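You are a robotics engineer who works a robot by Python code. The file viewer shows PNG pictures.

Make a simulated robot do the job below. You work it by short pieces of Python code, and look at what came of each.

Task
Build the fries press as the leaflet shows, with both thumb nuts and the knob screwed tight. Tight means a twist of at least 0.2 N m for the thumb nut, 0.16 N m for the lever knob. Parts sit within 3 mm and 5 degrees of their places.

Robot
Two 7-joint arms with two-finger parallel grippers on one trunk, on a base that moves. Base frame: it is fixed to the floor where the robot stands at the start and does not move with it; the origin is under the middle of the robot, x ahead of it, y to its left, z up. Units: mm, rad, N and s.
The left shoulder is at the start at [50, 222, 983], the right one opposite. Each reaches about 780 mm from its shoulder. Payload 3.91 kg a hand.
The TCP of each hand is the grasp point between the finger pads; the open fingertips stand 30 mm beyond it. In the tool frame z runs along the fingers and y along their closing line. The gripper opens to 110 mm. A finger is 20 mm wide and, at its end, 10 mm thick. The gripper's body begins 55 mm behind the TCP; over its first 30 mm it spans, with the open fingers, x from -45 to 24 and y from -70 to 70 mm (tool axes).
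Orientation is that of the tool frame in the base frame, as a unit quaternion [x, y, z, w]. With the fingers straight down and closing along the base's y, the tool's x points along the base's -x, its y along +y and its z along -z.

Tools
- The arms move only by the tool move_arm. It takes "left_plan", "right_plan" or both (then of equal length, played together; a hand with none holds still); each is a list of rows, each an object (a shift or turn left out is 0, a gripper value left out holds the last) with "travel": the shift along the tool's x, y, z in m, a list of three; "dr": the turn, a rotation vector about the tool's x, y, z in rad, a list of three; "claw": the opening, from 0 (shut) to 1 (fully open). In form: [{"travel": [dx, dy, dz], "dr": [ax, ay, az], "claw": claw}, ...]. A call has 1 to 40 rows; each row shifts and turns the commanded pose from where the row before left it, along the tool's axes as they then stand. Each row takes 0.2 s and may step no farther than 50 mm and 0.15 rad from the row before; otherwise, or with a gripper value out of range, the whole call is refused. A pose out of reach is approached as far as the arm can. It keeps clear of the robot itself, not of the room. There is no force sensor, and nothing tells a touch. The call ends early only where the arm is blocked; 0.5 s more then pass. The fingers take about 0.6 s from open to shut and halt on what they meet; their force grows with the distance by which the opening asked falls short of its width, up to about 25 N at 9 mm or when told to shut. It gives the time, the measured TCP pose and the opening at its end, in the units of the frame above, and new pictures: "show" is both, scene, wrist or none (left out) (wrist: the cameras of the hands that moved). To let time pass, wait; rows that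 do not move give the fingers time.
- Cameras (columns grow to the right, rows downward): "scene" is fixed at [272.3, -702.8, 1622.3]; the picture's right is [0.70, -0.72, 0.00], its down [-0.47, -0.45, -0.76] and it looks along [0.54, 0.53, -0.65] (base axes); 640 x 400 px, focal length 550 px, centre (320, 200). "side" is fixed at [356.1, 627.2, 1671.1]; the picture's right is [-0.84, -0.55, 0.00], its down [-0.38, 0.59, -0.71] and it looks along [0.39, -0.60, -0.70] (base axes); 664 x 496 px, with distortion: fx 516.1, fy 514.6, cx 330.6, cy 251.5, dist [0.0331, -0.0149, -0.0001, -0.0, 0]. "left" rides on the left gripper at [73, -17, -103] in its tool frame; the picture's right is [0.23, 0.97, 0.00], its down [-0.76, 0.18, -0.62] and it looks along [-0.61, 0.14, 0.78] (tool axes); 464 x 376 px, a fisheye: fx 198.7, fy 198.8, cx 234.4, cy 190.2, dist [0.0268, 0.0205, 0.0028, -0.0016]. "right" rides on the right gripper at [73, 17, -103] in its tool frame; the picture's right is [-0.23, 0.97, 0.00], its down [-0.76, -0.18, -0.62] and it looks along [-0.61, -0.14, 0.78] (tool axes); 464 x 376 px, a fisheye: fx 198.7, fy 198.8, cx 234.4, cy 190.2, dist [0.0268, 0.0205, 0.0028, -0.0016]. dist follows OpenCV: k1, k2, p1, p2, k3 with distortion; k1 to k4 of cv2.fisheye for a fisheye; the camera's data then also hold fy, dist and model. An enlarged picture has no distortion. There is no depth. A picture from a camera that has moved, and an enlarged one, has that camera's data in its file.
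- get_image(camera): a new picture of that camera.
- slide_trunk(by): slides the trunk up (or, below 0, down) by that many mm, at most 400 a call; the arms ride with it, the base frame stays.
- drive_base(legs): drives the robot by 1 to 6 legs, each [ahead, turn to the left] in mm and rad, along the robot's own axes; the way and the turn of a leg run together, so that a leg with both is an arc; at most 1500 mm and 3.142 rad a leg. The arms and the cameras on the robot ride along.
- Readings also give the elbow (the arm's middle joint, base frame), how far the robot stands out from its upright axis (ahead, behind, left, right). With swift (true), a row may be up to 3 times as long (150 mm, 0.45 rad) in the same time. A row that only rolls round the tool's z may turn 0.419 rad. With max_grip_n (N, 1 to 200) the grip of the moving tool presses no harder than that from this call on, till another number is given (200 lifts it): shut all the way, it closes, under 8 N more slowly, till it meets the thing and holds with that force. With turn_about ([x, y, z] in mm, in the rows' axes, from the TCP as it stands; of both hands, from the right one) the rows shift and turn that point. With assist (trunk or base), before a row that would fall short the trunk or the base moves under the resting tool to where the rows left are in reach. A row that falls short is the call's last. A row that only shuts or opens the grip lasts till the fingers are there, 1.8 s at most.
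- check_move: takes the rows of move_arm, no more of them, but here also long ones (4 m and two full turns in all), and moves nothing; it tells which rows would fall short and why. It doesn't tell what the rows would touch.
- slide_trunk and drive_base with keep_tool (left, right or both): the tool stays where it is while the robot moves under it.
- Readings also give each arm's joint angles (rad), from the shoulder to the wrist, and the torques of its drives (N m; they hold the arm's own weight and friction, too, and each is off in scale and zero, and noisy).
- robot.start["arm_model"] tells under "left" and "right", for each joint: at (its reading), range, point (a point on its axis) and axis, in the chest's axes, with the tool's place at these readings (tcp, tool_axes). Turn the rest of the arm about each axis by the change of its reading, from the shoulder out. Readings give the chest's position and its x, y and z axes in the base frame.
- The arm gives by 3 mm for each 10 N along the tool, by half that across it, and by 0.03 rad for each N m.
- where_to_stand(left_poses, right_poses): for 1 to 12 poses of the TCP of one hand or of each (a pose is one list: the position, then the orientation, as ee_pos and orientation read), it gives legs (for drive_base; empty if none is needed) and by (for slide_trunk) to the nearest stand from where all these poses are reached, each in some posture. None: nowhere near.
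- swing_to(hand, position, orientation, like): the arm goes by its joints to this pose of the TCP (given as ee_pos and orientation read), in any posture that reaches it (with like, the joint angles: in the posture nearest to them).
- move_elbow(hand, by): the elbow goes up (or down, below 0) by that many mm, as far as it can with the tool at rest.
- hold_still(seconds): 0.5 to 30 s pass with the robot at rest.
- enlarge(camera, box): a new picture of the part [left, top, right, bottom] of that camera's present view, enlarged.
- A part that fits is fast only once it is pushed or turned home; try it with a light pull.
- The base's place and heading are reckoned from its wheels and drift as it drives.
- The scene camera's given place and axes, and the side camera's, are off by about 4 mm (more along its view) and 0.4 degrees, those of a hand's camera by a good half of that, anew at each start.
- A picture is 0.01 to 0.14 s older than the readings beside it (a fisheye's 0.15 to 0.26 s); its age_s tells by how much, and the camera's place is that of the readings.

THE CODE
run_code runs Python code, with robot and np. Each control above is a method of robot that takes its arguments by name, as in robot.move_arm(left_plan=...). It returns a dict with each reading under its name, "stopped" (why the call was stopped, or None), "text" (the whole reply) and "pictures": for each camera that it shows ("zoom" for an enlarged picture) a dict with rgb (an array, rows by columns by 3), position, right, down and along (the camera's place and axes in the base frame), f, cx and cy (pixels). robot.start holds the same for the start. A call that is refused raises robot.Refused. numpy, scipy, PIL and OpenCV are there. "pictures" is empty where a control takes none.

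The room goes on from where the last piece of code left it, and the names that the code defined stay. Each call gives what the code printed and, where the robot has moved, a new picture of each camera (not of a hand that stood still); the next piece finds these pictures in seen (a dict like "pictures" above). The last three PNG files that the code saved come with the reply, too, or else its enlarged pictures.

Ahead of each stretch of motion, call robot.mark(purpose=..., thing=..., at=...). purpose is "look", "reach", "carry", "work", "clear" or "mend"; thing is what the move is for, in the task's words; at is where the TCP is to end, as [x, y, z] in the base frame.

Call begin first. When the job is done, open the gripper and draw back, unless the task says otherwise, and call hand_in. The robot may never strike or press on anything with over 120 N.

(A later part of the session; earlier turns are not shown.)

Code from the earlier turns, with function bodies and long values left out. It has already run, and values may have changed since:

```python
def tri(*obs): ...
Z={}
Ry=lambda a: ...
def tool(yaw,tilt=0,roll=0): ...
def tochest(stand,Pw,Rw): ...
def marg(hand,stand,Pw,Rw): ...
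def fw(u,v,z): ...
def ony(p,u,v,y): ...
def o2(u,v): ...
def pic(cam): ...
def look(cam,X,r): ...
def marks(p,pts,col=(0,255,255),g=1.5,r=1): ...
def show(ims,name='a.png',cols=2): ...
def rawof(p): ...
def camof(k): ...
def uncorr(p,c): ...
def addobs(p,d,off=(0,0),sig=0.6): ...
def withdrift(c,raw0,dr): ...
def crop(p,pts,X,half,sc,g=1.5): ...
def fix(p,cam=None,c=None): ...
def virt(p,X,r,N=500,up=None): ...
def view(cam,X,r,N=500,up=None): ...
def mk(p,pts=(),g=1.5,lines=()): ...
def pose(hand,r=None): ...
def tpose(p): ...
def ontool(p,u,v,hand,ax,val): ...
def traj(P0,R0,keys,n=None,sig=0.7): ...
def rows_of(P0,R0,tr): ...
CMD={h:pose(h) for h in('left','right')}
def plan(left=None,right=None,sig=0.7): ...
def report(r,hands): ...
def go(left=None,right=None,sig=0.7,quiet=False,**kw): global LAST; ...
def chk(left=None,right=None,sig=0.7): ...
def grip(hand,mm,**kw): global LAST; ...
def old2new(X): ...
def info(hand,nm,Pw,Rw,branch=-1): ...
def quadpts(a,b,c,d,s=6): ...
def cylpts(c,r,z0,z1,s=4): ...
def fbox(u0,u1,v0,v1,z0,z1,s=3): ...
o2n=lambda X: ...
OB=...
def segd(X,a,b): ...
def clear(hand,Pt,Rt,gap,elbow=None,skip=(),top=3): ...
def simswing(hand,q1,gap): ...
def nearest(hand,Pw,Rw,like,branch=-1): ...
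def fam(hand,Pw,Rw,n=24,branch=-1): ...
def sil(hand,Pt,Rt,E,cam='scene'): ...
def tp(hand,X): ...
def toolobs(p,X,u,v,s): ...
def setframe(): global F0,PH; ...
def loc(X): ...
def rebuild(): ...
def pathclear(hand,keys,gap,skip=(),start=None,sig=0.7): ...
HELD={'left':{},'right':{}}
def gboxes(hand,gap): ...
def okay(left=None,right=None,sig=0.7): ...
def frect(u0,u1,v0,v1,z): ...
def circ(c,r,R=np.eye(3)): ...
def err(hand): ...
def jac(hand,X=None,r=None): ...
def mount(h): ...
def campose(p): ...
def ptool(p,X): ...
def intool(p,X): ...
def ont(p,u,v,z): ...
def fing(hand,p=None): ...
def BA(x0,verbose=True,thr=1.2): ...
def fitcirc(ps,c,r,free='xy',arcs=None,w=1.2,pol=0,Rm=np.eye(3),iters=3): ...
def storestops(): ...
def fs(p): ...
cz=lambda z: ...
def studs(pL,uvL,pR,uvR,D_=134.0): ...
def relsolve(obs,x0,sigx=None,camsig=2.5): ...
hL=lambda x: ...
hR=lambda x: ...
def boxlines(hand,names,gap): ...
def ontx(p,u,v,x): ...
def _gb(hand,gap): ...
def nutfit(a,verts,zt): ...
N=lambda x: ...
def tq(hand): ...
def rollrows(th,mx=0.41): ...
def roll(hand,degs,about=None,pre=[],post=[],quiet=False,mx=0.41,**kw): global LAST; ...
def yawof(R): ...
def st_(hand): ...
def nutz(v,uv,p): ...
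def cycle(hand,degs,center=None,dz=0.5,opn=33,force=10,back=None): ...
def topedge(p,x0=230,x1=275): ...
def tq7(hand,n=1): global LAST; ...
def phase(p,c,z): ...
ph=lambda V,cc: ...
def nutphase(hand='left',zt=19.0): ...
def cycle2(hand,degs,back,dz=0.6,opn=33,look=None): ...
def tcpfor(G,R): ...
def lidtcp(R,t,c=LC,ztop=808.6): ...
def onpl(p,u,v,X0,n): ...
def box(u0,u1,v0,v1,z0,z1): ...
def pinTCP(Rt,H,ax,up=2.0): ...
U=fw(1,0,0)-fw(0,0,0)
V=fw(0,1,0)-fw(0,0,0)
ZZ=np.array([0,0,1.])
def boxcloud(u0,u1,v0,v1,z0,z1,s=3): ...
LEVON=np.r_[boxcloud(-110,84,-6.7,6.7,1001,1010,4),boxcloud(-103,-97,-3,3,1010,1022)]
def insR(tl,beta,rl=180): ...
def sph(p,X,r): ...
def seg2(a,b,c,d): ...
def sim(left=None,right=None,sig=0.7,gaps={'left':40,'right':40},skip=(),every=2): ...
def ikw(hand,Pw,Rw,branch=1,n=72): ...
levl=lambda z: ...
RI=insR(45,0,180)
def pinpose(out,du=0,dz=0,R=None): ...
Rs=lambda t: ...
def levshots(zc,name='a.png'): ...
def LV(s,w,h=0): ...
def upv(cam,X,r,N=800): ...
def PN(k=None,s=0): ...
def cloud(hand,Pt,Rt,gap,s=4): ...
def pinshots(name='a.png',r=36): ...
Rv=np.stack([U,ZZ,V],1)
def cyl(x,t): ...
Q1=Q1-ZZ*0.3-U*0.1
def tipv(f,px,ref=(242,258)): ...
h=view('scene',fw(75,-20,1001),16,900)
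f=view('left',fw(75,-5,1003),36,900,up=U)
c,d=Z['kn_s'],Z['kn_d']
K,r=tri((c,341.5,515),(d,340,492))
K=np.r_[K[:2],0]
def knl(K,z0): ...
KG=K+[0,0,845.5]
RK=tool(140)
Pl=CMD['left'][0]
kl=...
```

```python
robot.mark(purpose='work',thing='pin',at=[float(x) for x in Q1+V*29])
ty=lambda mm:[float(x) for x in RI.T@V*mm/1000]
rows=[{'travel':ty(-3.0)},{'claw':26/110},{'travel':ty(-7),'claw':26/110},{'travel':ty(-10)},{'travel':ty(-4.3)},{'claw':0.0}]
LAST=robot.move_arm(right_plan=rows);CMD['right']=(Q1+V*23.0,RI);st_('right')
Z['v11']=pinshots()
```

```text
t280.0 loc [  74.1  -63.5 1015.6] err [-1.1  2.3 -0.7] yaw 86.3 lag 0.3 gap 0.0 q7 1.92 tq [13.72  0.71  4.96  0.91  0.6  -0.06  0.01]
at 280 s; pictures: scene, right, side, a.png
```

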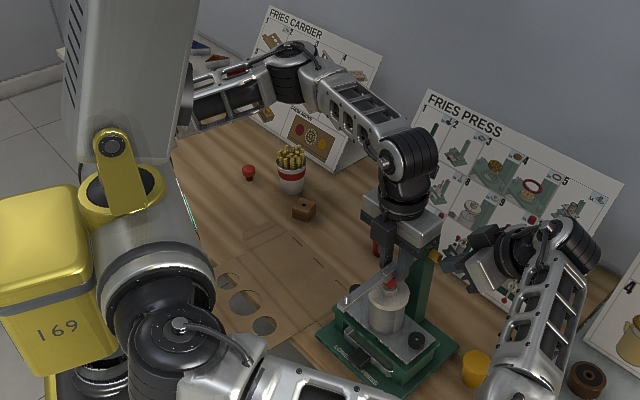

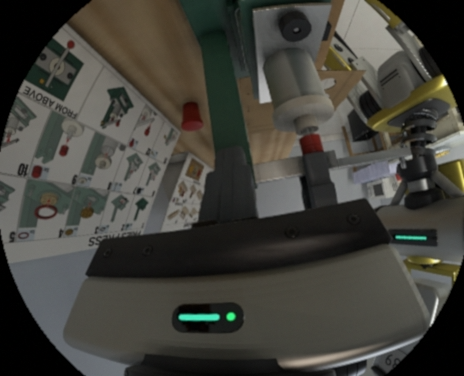

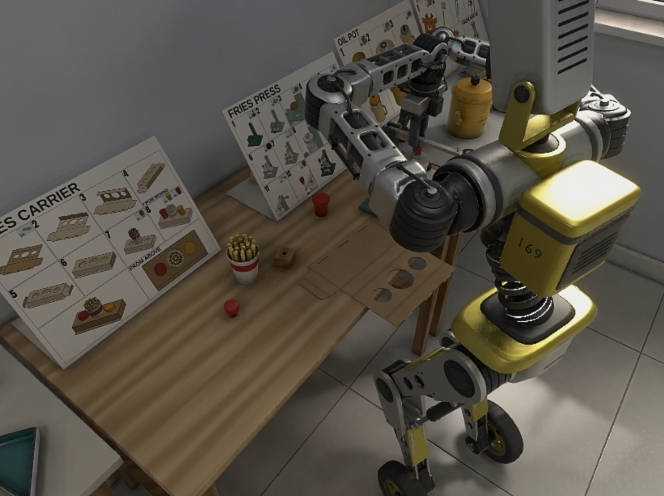

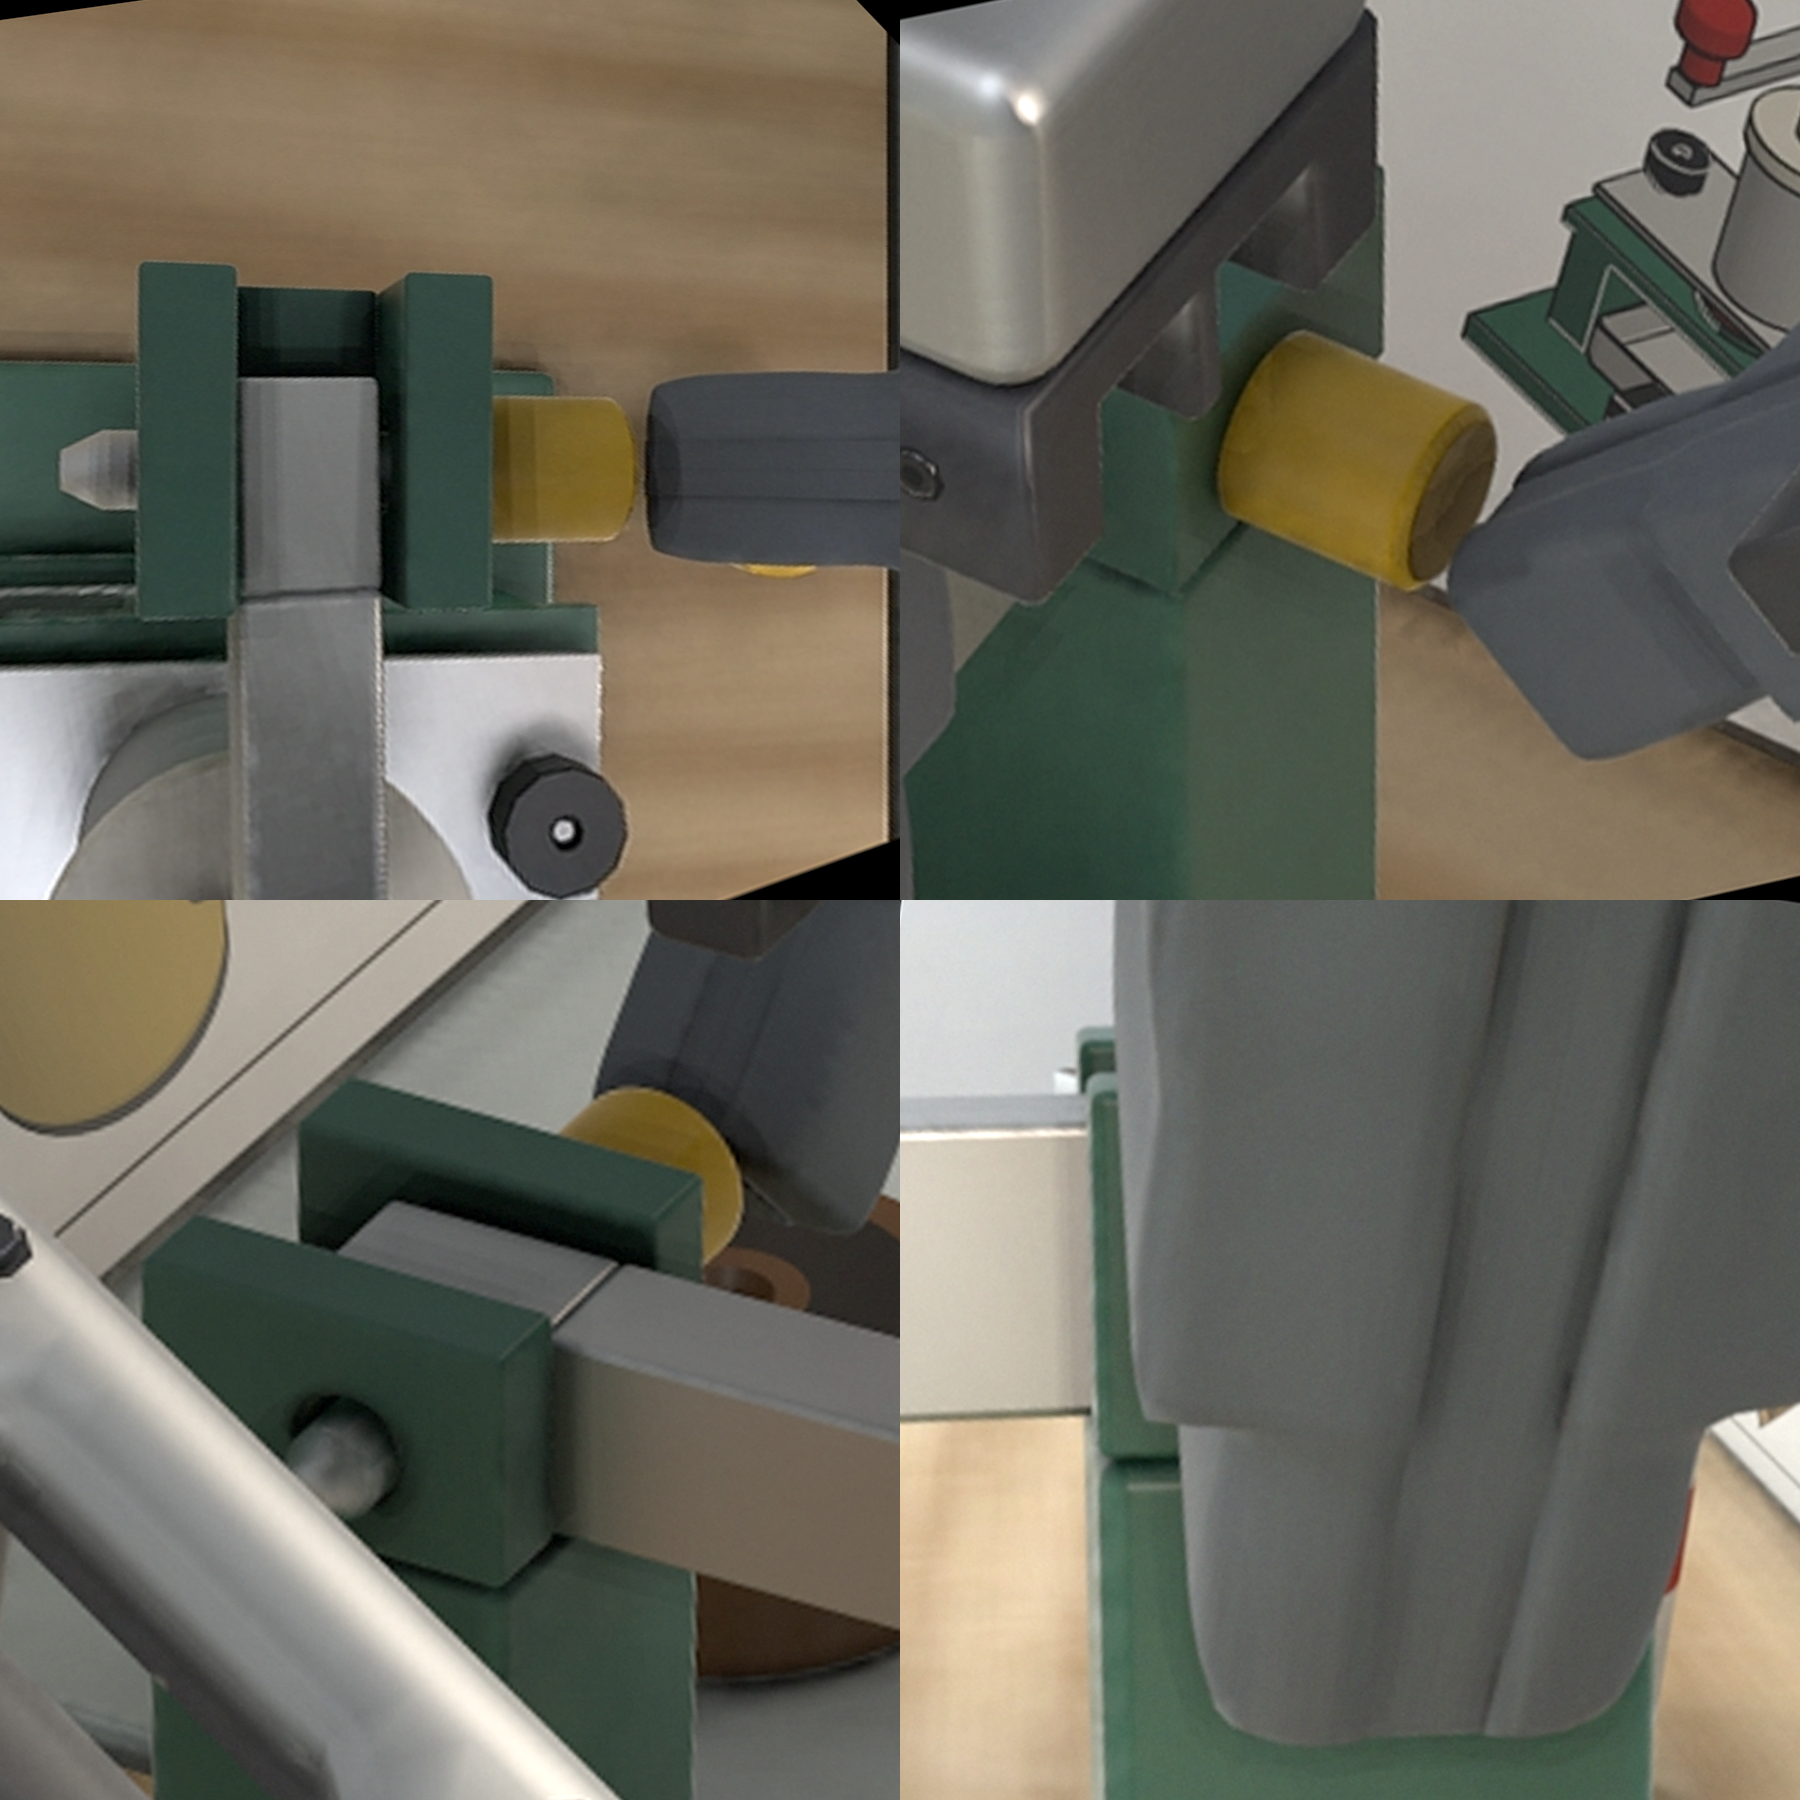

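```python
go(None,[(Q1+V*31.0,RI,3)],sig=0.4,quiet=True);st_('right')
Z['v12']=pinshots()
```

```text
t281.0 loc [  73.7  -61.3 1016. ] err [-1.9 -3.5 -0.3] yaw 85.9 lag 0.0 gap 0.0 q7 1.936 tq [13.26 -0.94  4.76  2.46  1.28 -0.2   0.05]
at 281 s; pictures: scene, right, side, a.png
```

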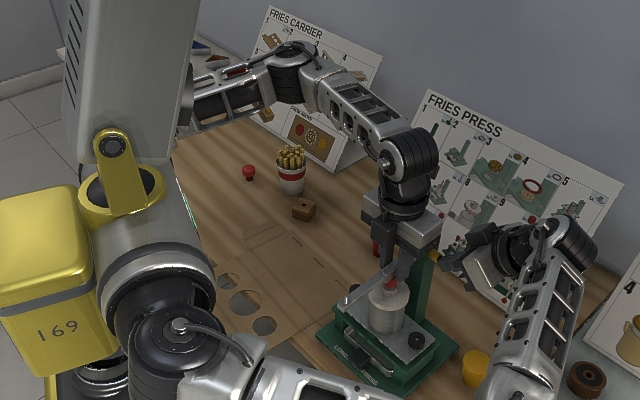

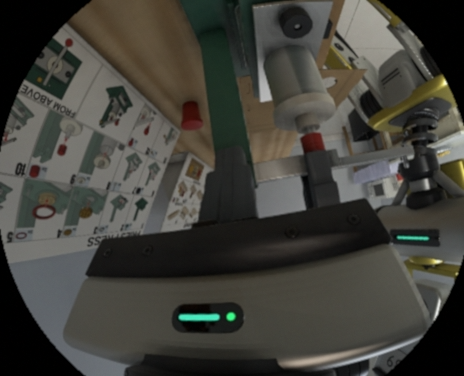

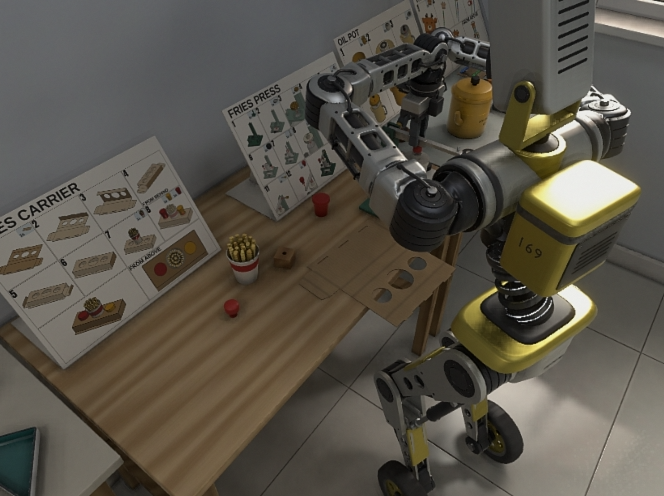

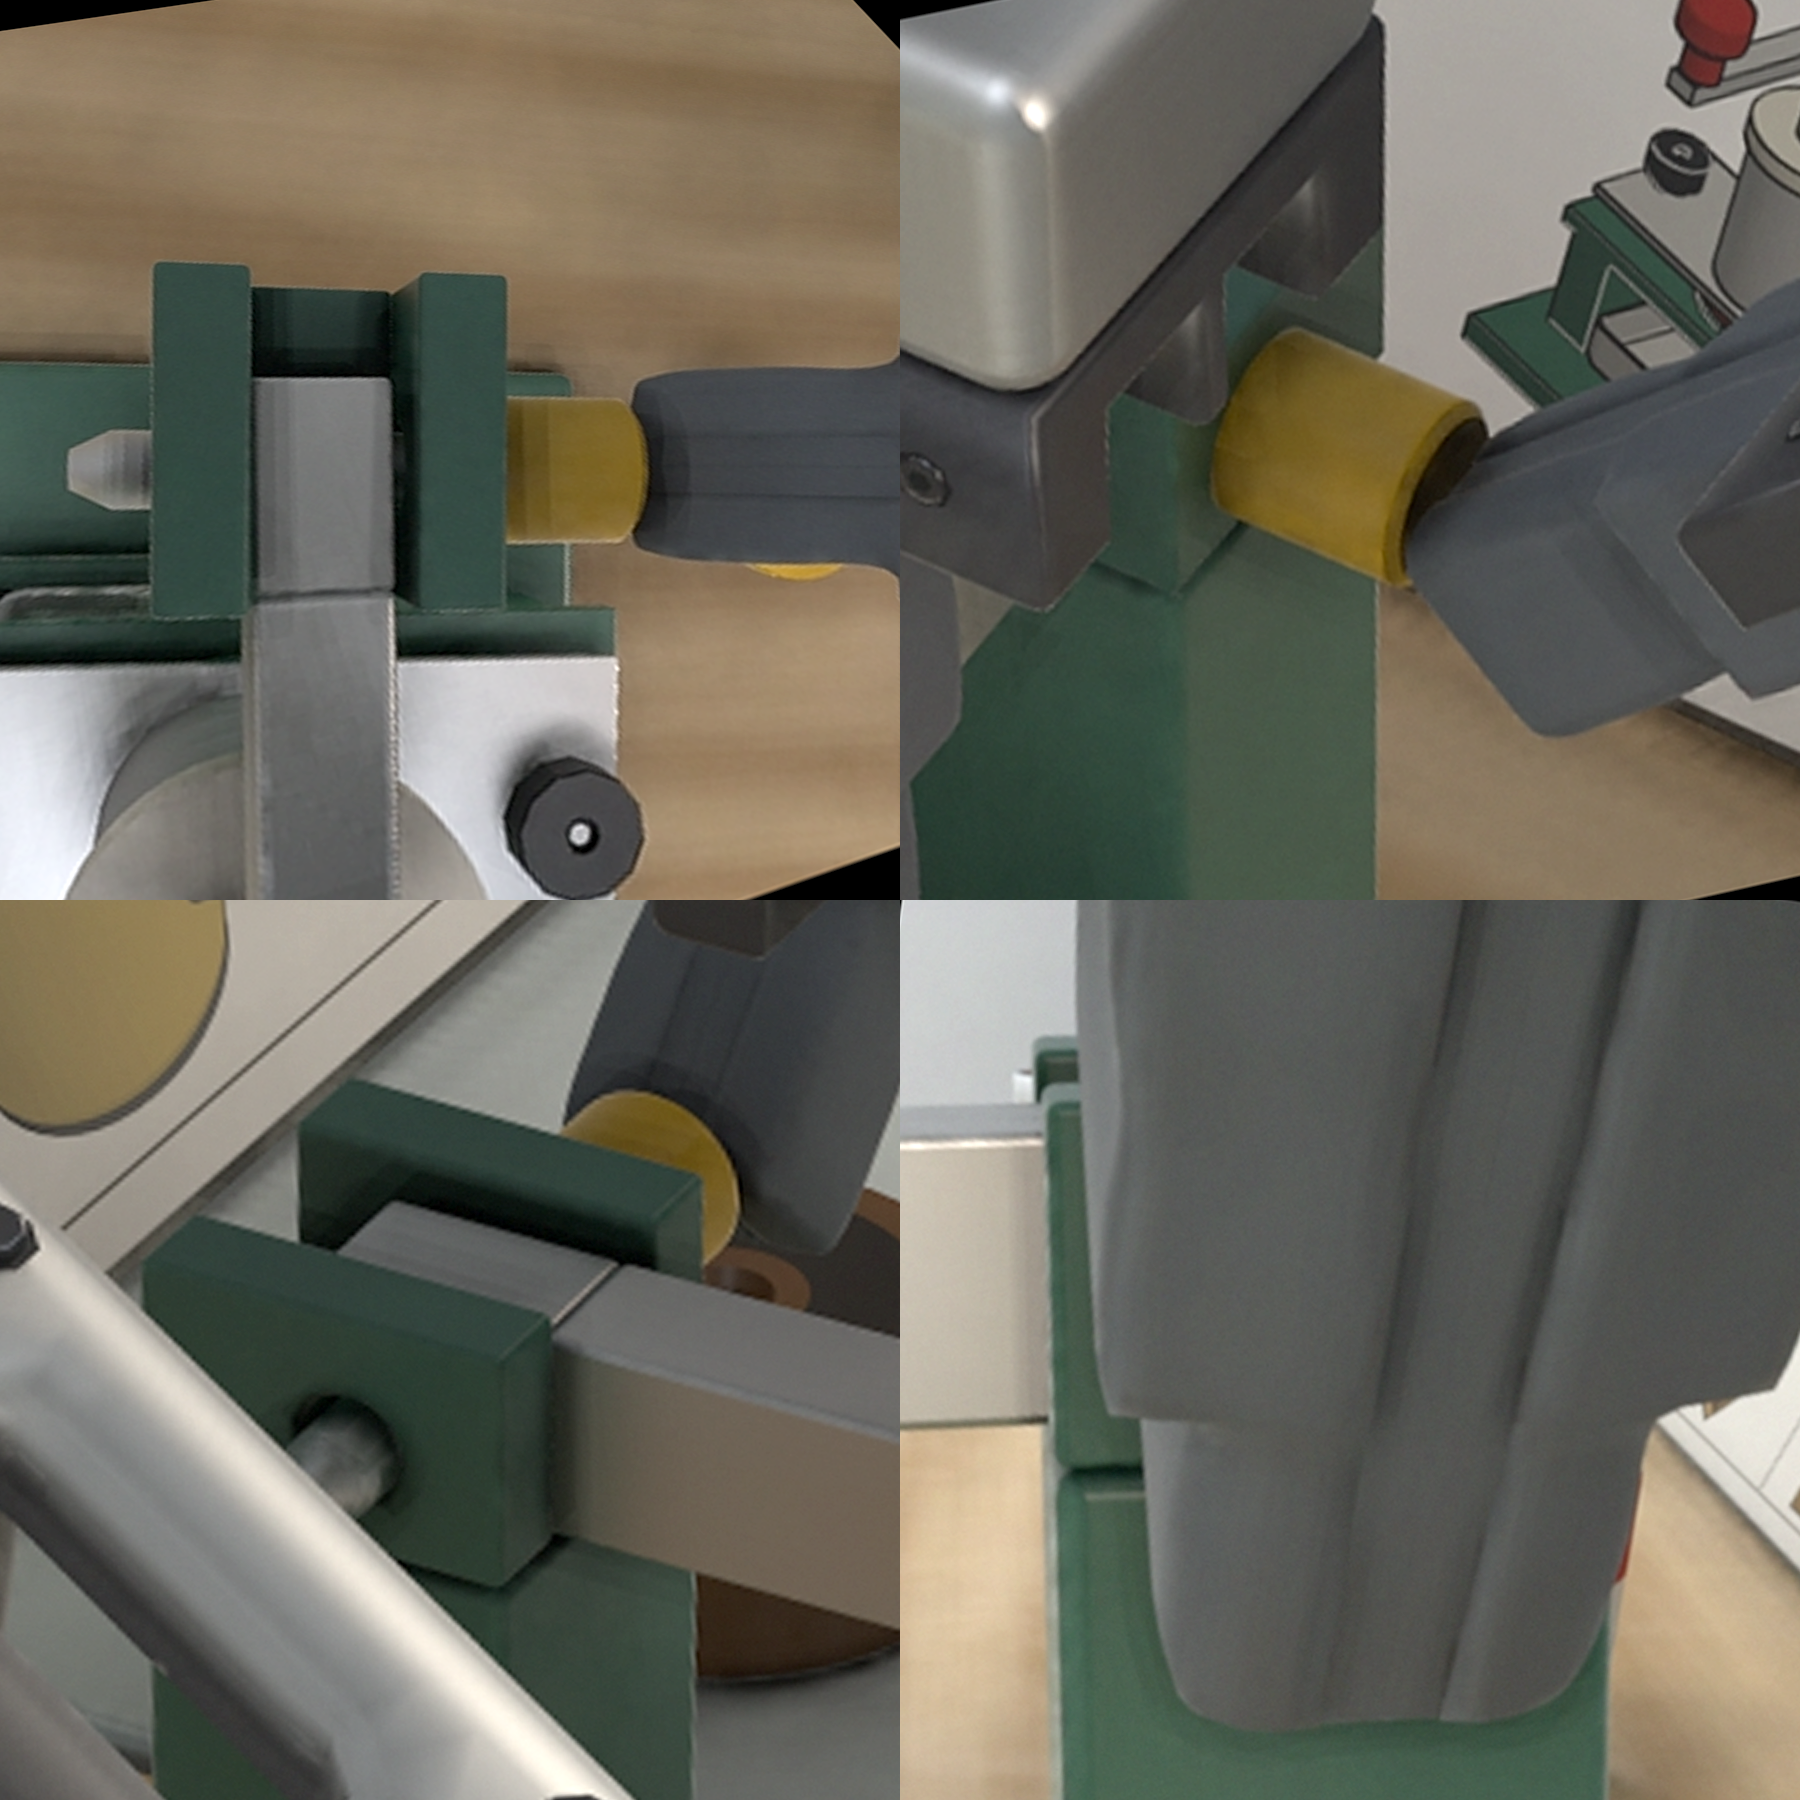

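```python
print('tip',tipv(Z['v12'][0],(67,470),(250,266)))
robot.mark(purpose='reach',thing='lever knob',at=[float(x) for x in KG])
go(kl,[(Q1+V*25.0,RI,2)])
a=view('left',K+[0,0,825],55,800);b=view('scene',K+[0,0,840],55,800);c=view('scene',fw(-10,0,1000),120,800);d=view('side',fw(-10,0,1000),120,800)
def knl(K,z0): return [circ(K+[0,0,z0],8.8),circ(K+[0,0,z0+19.1],16),circ(K+[0,0,z0+33],16)]
Z['k1']=(a,b,c,d)
show([mk(a,lines=knl(K,798.9)+fing('left',a)),mk(b,lines=knl(K,798.9)+fing('left')),mk(c),mk(d)],'a.png',2)
```

```text
tip [  74.3   25.6 1001.2]
left at [917.5 150.  885.8] err [ 0.4  0.3 -1.7] rot err [-0.11  0.04  0.27] gap 48.4 
  q [1.381, 1.665, -1.641, 1.913, -1.641, 1.321, -0.038] elbow [683.2, 308.0, 1150.0] tq [5.8, 1.4, 4.6, 0.64, 0.0, -0.18, 0.13]
right at [ 833.9 -454.3 1015.3] err [-1.9  0.8 -1. ] rot err [-0.   -0.21  0.13] gap 0.0 
  q [1.36, 0.737, -1.236, 1.44, -1.018, 1.456, 1.923] elbow [546.7, -642.8, 1104.5] tq [13.6, 0.71, 4.97, 0.91, 0.61, -0.06, 0.01]
t 285.2 stopped None chest [445.3, -158.0, 1147.7]
at 285 s; pictures: scene, left, side, a.png
```

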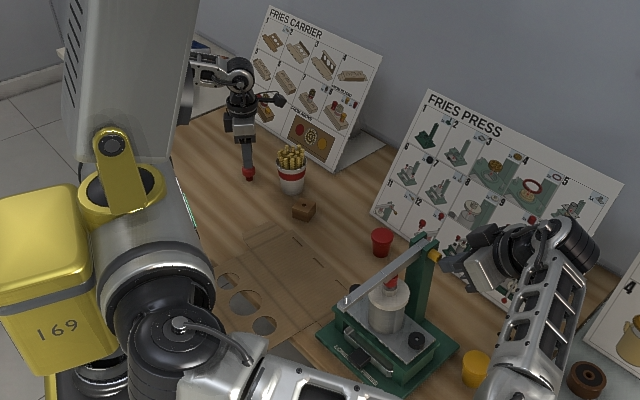

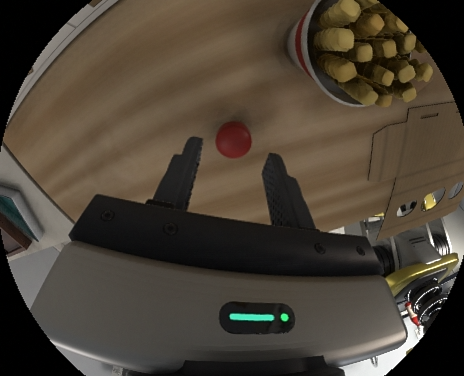

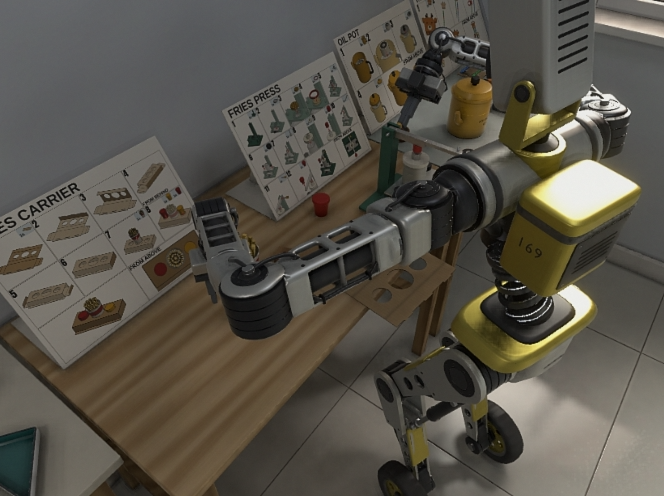

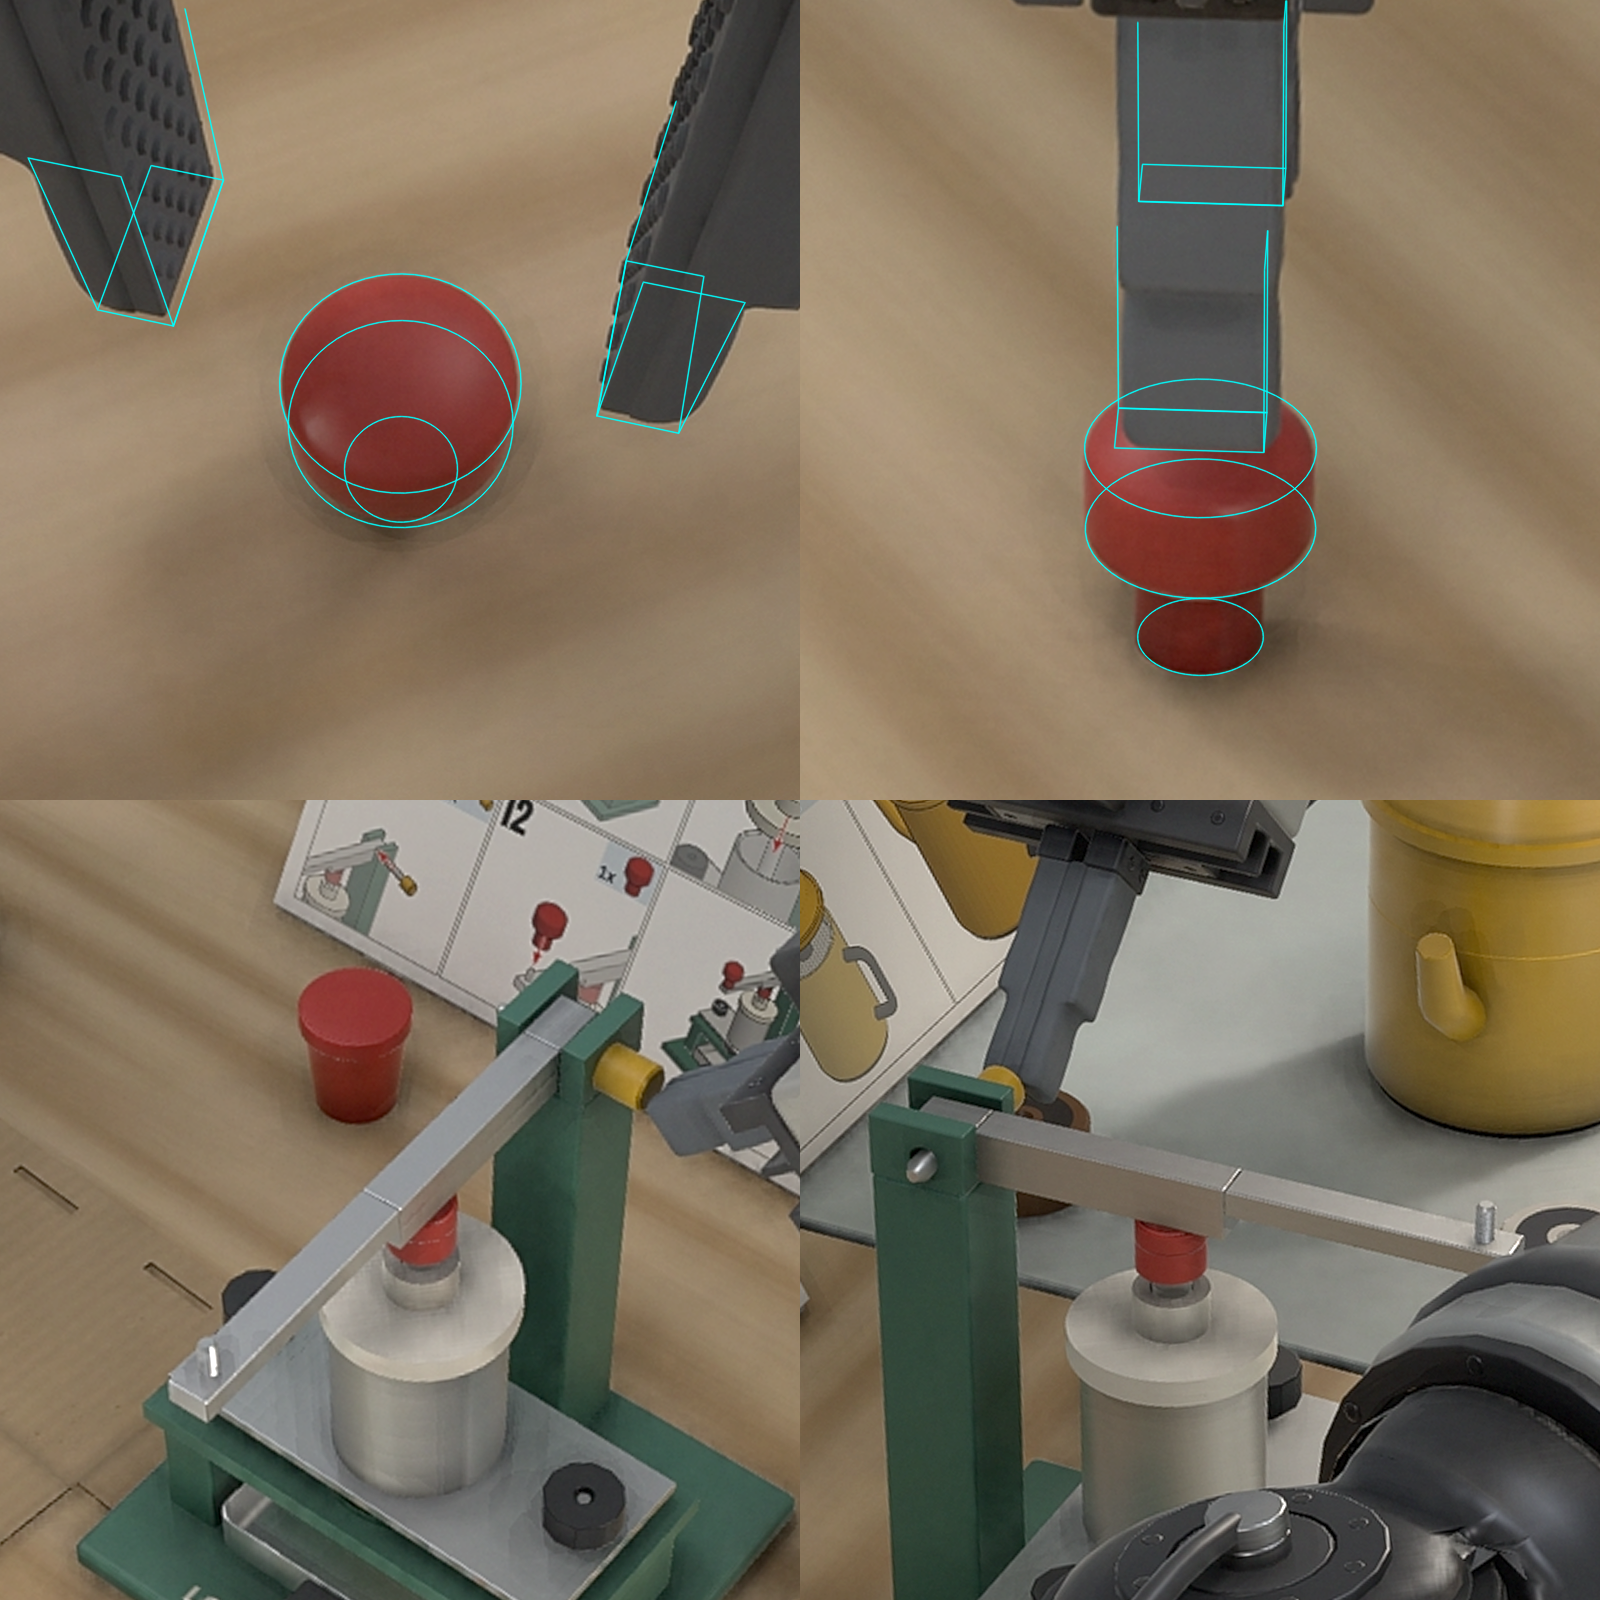

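```python
a,b,c,d=Z['k1']
x,res=fitcirc([a],K+[0,0,831.9],15.9,'xy',arcs=None);print('knob',x,res,'in tool',intool(a,x[:3]),campose(a)[0],pose('left')[0])
s1=view('scene',fw(-100,0,1014),18,800);s2=view('side',fw(-100,0,1014),18,800);Z['st']=(s1,s2)
show([mk(s1),mk(s2)],'a.png',2)
```

```text
knob [917.1771322  149.66782492 831.9         15.9       ] 0.18 in tool [-0.8983118   0.45313259 55.87022943] [918.24594647 149.50382426 887.76882467] [917.5 150.  885.8]
at 285 s; pictures: a.png
```

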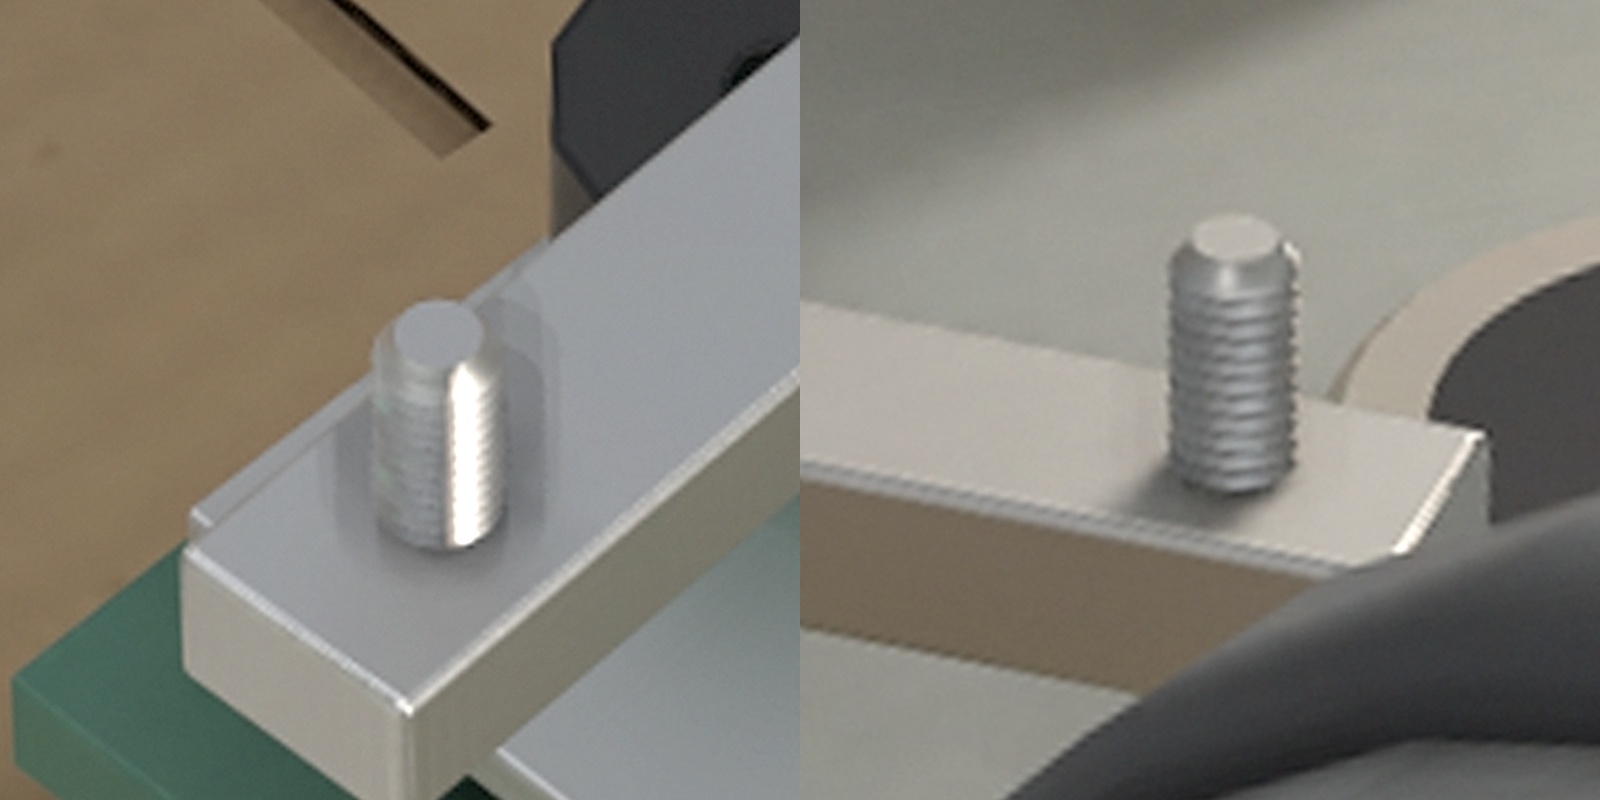

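```python
s1,s2=Z['st'];ST,r=tri((s1,438,332),(s2,436,238));SB,r2=tri((s1,440,503),(s2,433,463));print('stud top',loc(ST),r,'base',loc(SB),r2)
KG2=KG+RK@[-0.8,0,0]
go([(KG2,RK,22)],quiet=True);st_('left')
a=view('left',K+[0,0,825],45,800);b=view('scene',K+[0,0,825],35,800)
x,res=fitcirc([a],K+[0,0,831.9],15.9,'xy',arcs=None);print('knob in tool',intool(a,x[:3]),res)
Z['k2']=(a,b)
show([mk(a,lines=knl(K,798.9)+fing('left',a)),mk(b,lines=knl(K,798.9)+fing('left'))],'a.png',2)
```

```text
stud top [-100.5   -2.7 1021.3] [0.2, 0.2] base [-100.4   -2.8 1009.2] [0.2, 0.2]
t286.7 loc [113.8 545.1 846.1] err [ 1.1 -0.8  0.6] yaw 140.4 lag 0.4 gap 48.4 q7 -0.021 tq [ 5.62  2.28  3.97  0.15 -0.07 -0.23  0.11]
knob in tool [-1.92913227 -1.15208343 14.68047667] 0.34
at 287 s; pictures: scene, left, side, a.png
```

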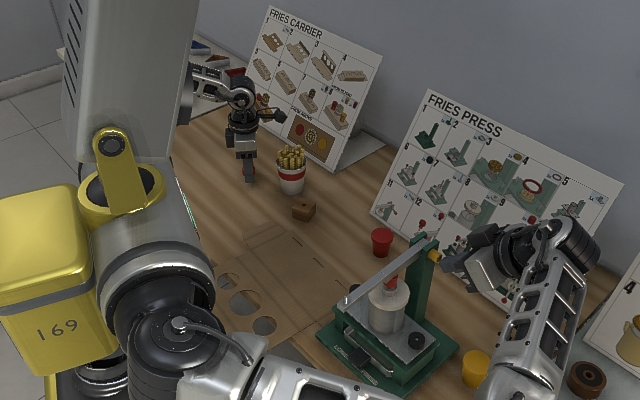

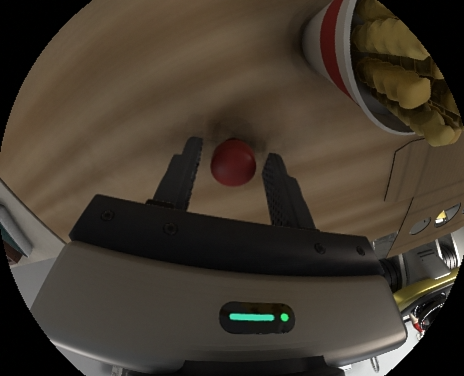

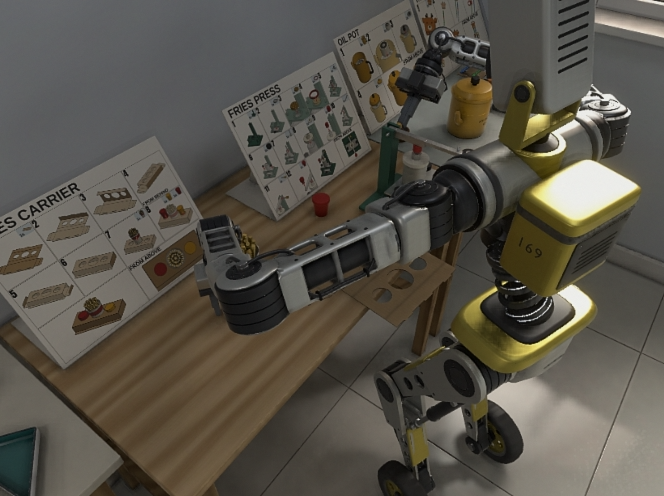

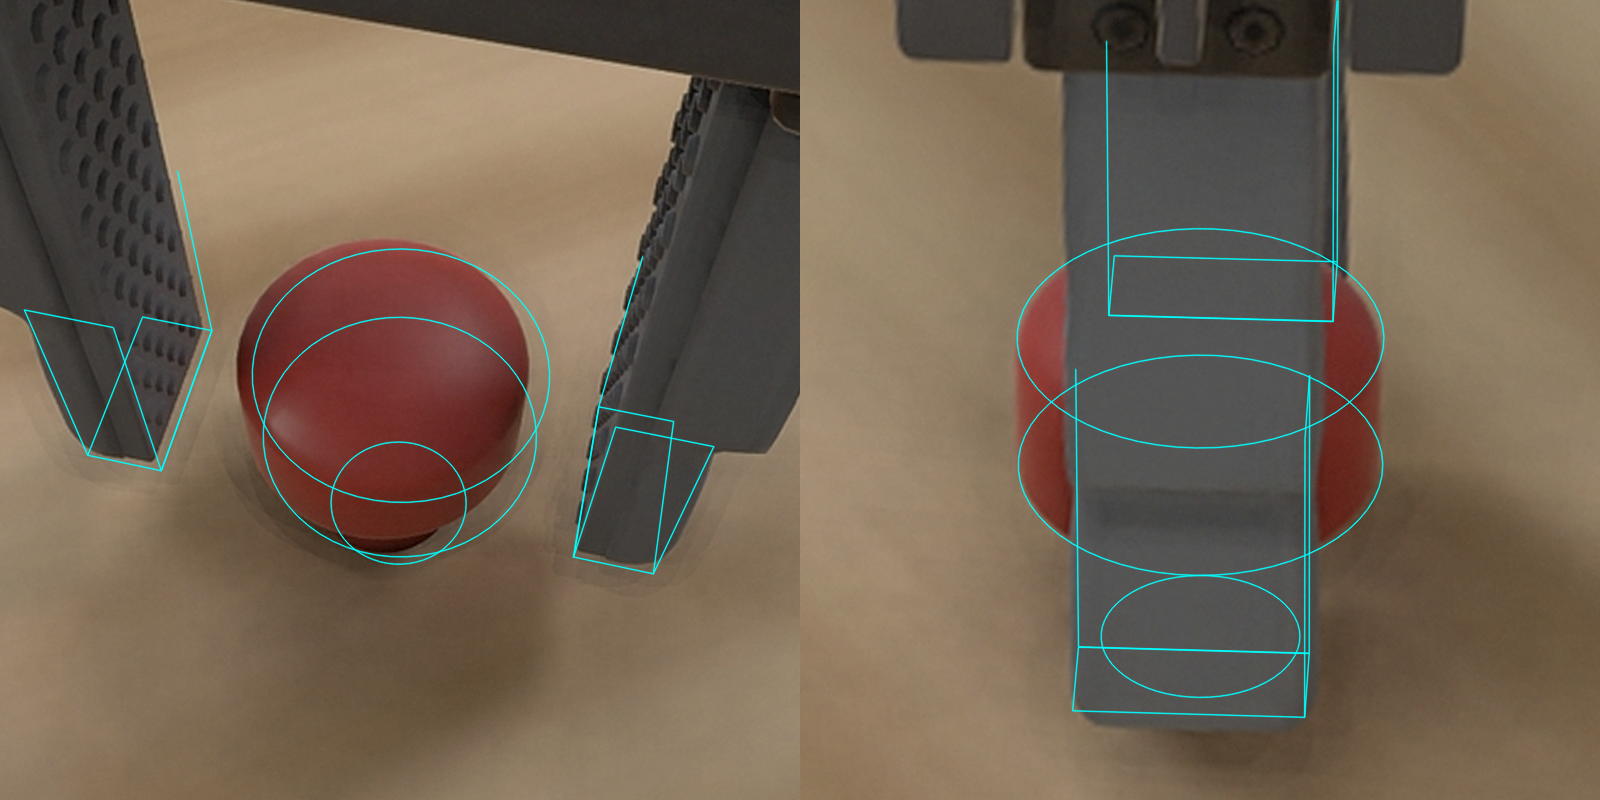

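```python
KG3=KG2+RK@[-1.0,-1.6,0]
LAST=robot.move_arm(left_plan=[{'travel':[-0.001,-0.0016,0],'claw':40/110},{'claw':0.0}]);CMD['left']=(KG3,RK);st_('left')
a=view('left',K+[0,0,825],45,800);b=view('scene',K+[0,0,825],35,800);Z['k3']=(a,b)
HELD['left']={'knob':([-16,-16,10],[16,16,28]),'neck':([-9,-9,28],[9,9,47])}
RN=tool(212);KH=fw(-102.3,-1.0,1077)
kl=[(KG3+[0,0,45],RK,26),((912,140,965),tool(146),42),((890,10,1030),tool(160),46),((815,-170,1075),tool(182),46),(KH+[35,55,12],tool(205),44),(KH,RN,30)]
OB['knob_']=OB.pop('knob');del OB['knob_']
sim(kl,None,gaps={'left':32,'right':0},every=2);print(okay(kl))
show([mk(a,lines=knl(K,798.9)),mk(b,lines=knl(K,798.9)+fing('left'))],'a.png',2)
```

```text
t287.8 loc [114.1 546.9 844.1] err [ 1.2 -0.9 -1.4] yaw 140.1 lag 0.1 gap 30.0 q7 -0.033 tq [ 5.88  1.86  4.3   0.58  0.06 -0.19  0.07]
20 rows
 0 l [917, 152, 851] m0.63 j0.27 q7 -0.0 q5 -1.7 E[695, 302, 1150] (4.3, 'table', 'neck') | arms 327
 2 l [916, 150, 900] m0.57 j0.15 q7 -0.0 q5 -1.6 E[685, 305, 1166] (47.1, 'fries', 'knob') | arms 327
 4 l [909, 121, 969] m0.49 j0.24 q7 0.2 q5 -1.5 E[686, 304, 1180] (36.1, 'fries', 'neck') | arms 327
 6 l [895, 44, 1012] m0.40 j0.67 q7 0.5 q5 -1.1 E[713, 247, 1298] (52.4, 'fries', 'neck') | arms 327
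 8 l [870, -37, 1042] m0.34 j0.24 q7 0.9 q5 -1.1 E[744, 208, 1317] (104.8, 'fries', 'neck') | arms 323
10 l [836, -120, 1062] m0.30 j0.34 q7 1.5 q5 -1.1 E[806, 166, 1280] (271.4, 'post', 'wrist') | arms 246
12 l [794, -197, 1077] m0.04 j0.22 q7 1.9 q5 -1.1 E[839, 88, 1278] (156.6, 'post', 'f+') | arms 176
14 l [741, -267, 1084] m0.44 j0.14 q7 2.3 q5 -1.1 E[850, 0, 1267] (93.2, 'levon', 'f+') | arms 130
16 l [694, -332, 1086] m0.45 j0.13 q7 2.6 q5 -1.1 E[825, -75, 1280] (41.8, 'levon', 'neck') | arms 115
18 l [667, -374, 1078] m0.31 j0.07 q7 2.7 q5 -1.1 E[798, -118, 1287] (9.2, 'levon', 'neck') | arms 112
19 l [663, -380, 1077] m0.28 j0.02 q7 2.7 q5 -1.1 E[796, -124, 1284] (8.0, 'levon', 'neck') | arms 111
20 rows: every row is in reach
True
at 288 s; pictures: scene, left, side, a.png
```

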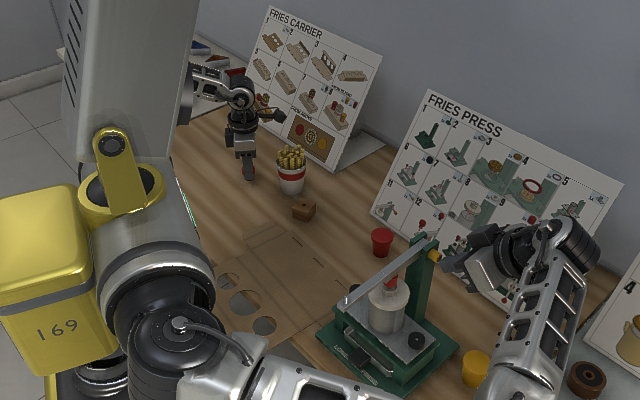

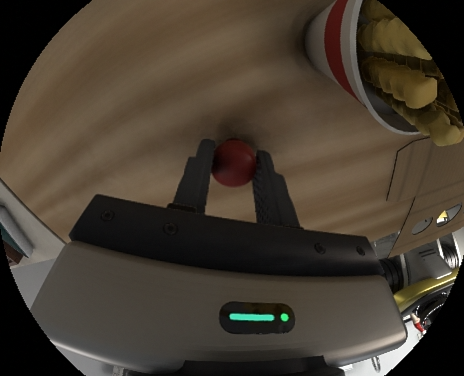

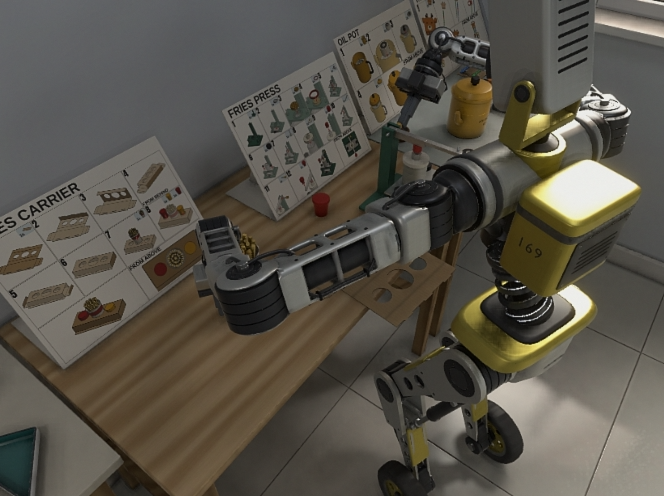

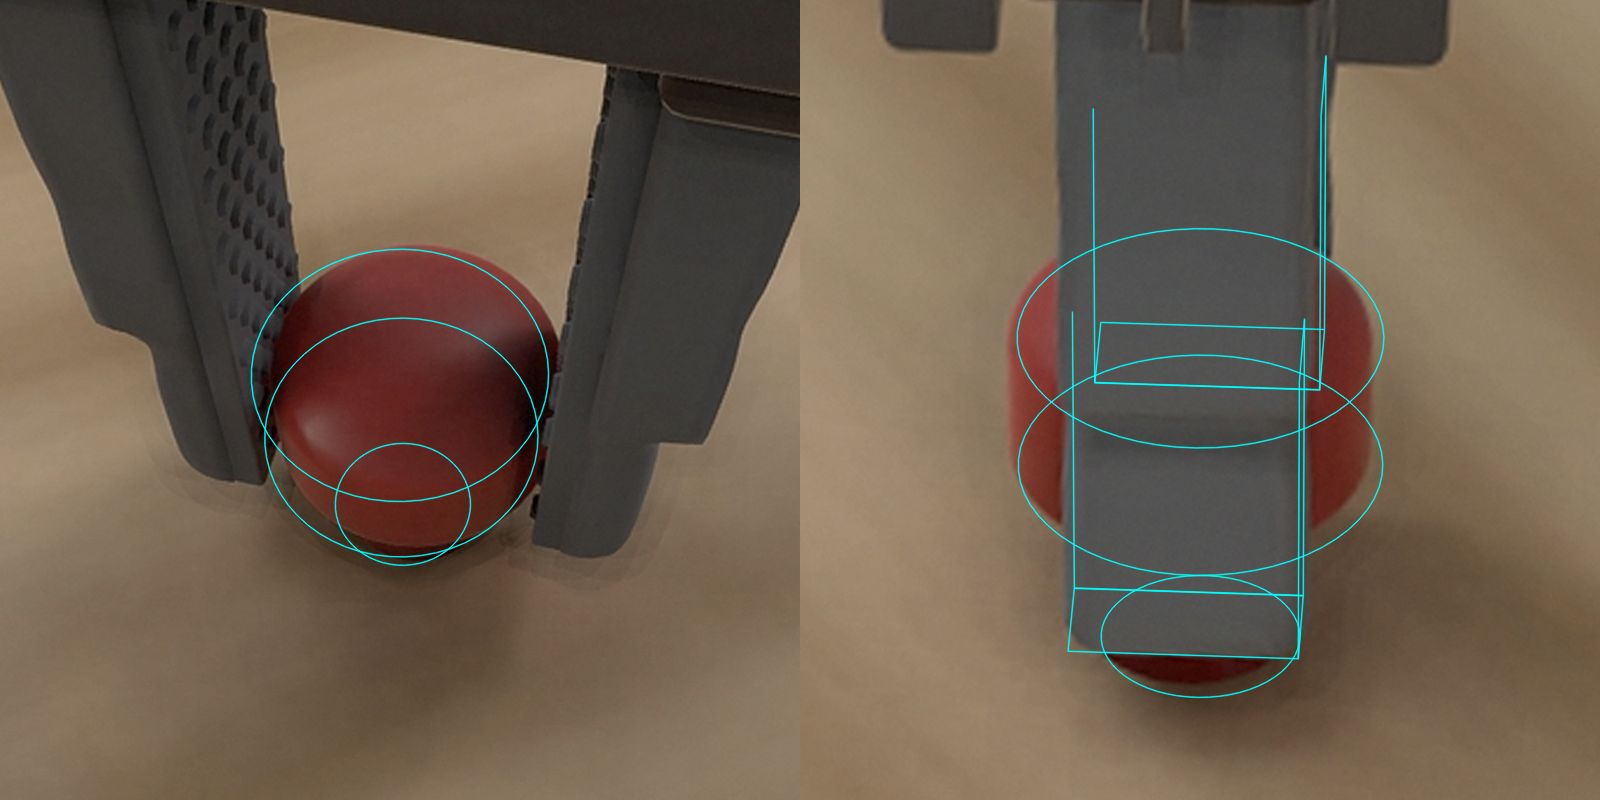

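```python
robot.mark(purpose='carry',thing='lever knob',at=[float(x) for x in fw(-102.3,-1,1060)])
go(kl)
def knshots(z=1025,r=32,name='a.png'):
    a=view('left',fw(-100.5,-1.5,z),r+10,800);b=view('scene',fw(-100.5,-1.5,z),r,800);c=view('side',fw(-100.5,-1.5,z),r,800);d=view('right',fw(-100.5,-1.5,z),r,800,up=ZZ)
    show([mk(a),mk(b),mk(c),mk(d,g=2)],name,2);return a,b,c,d
Z['k4']=knshots()
```

```text
left at [ 664.3 -380.1 1076.8] err [ 1.2 -0.2 -0.2] rot err [0.05 0.25 0.05] gap 30.0 
  q [1.897, -0.12, -1.447, 1.62, -1.241, 1.63, 2.73] elbow [811.0, -131.0, 1242.7] tq [11.39, 2.63, 4.99, -1.52, 0.11, -0.22, 0.09]
t 292.1 stopped None chest [444.8, -159.1, 1146.9]
at 292 s; pictures: scene, left, side, a.png
```

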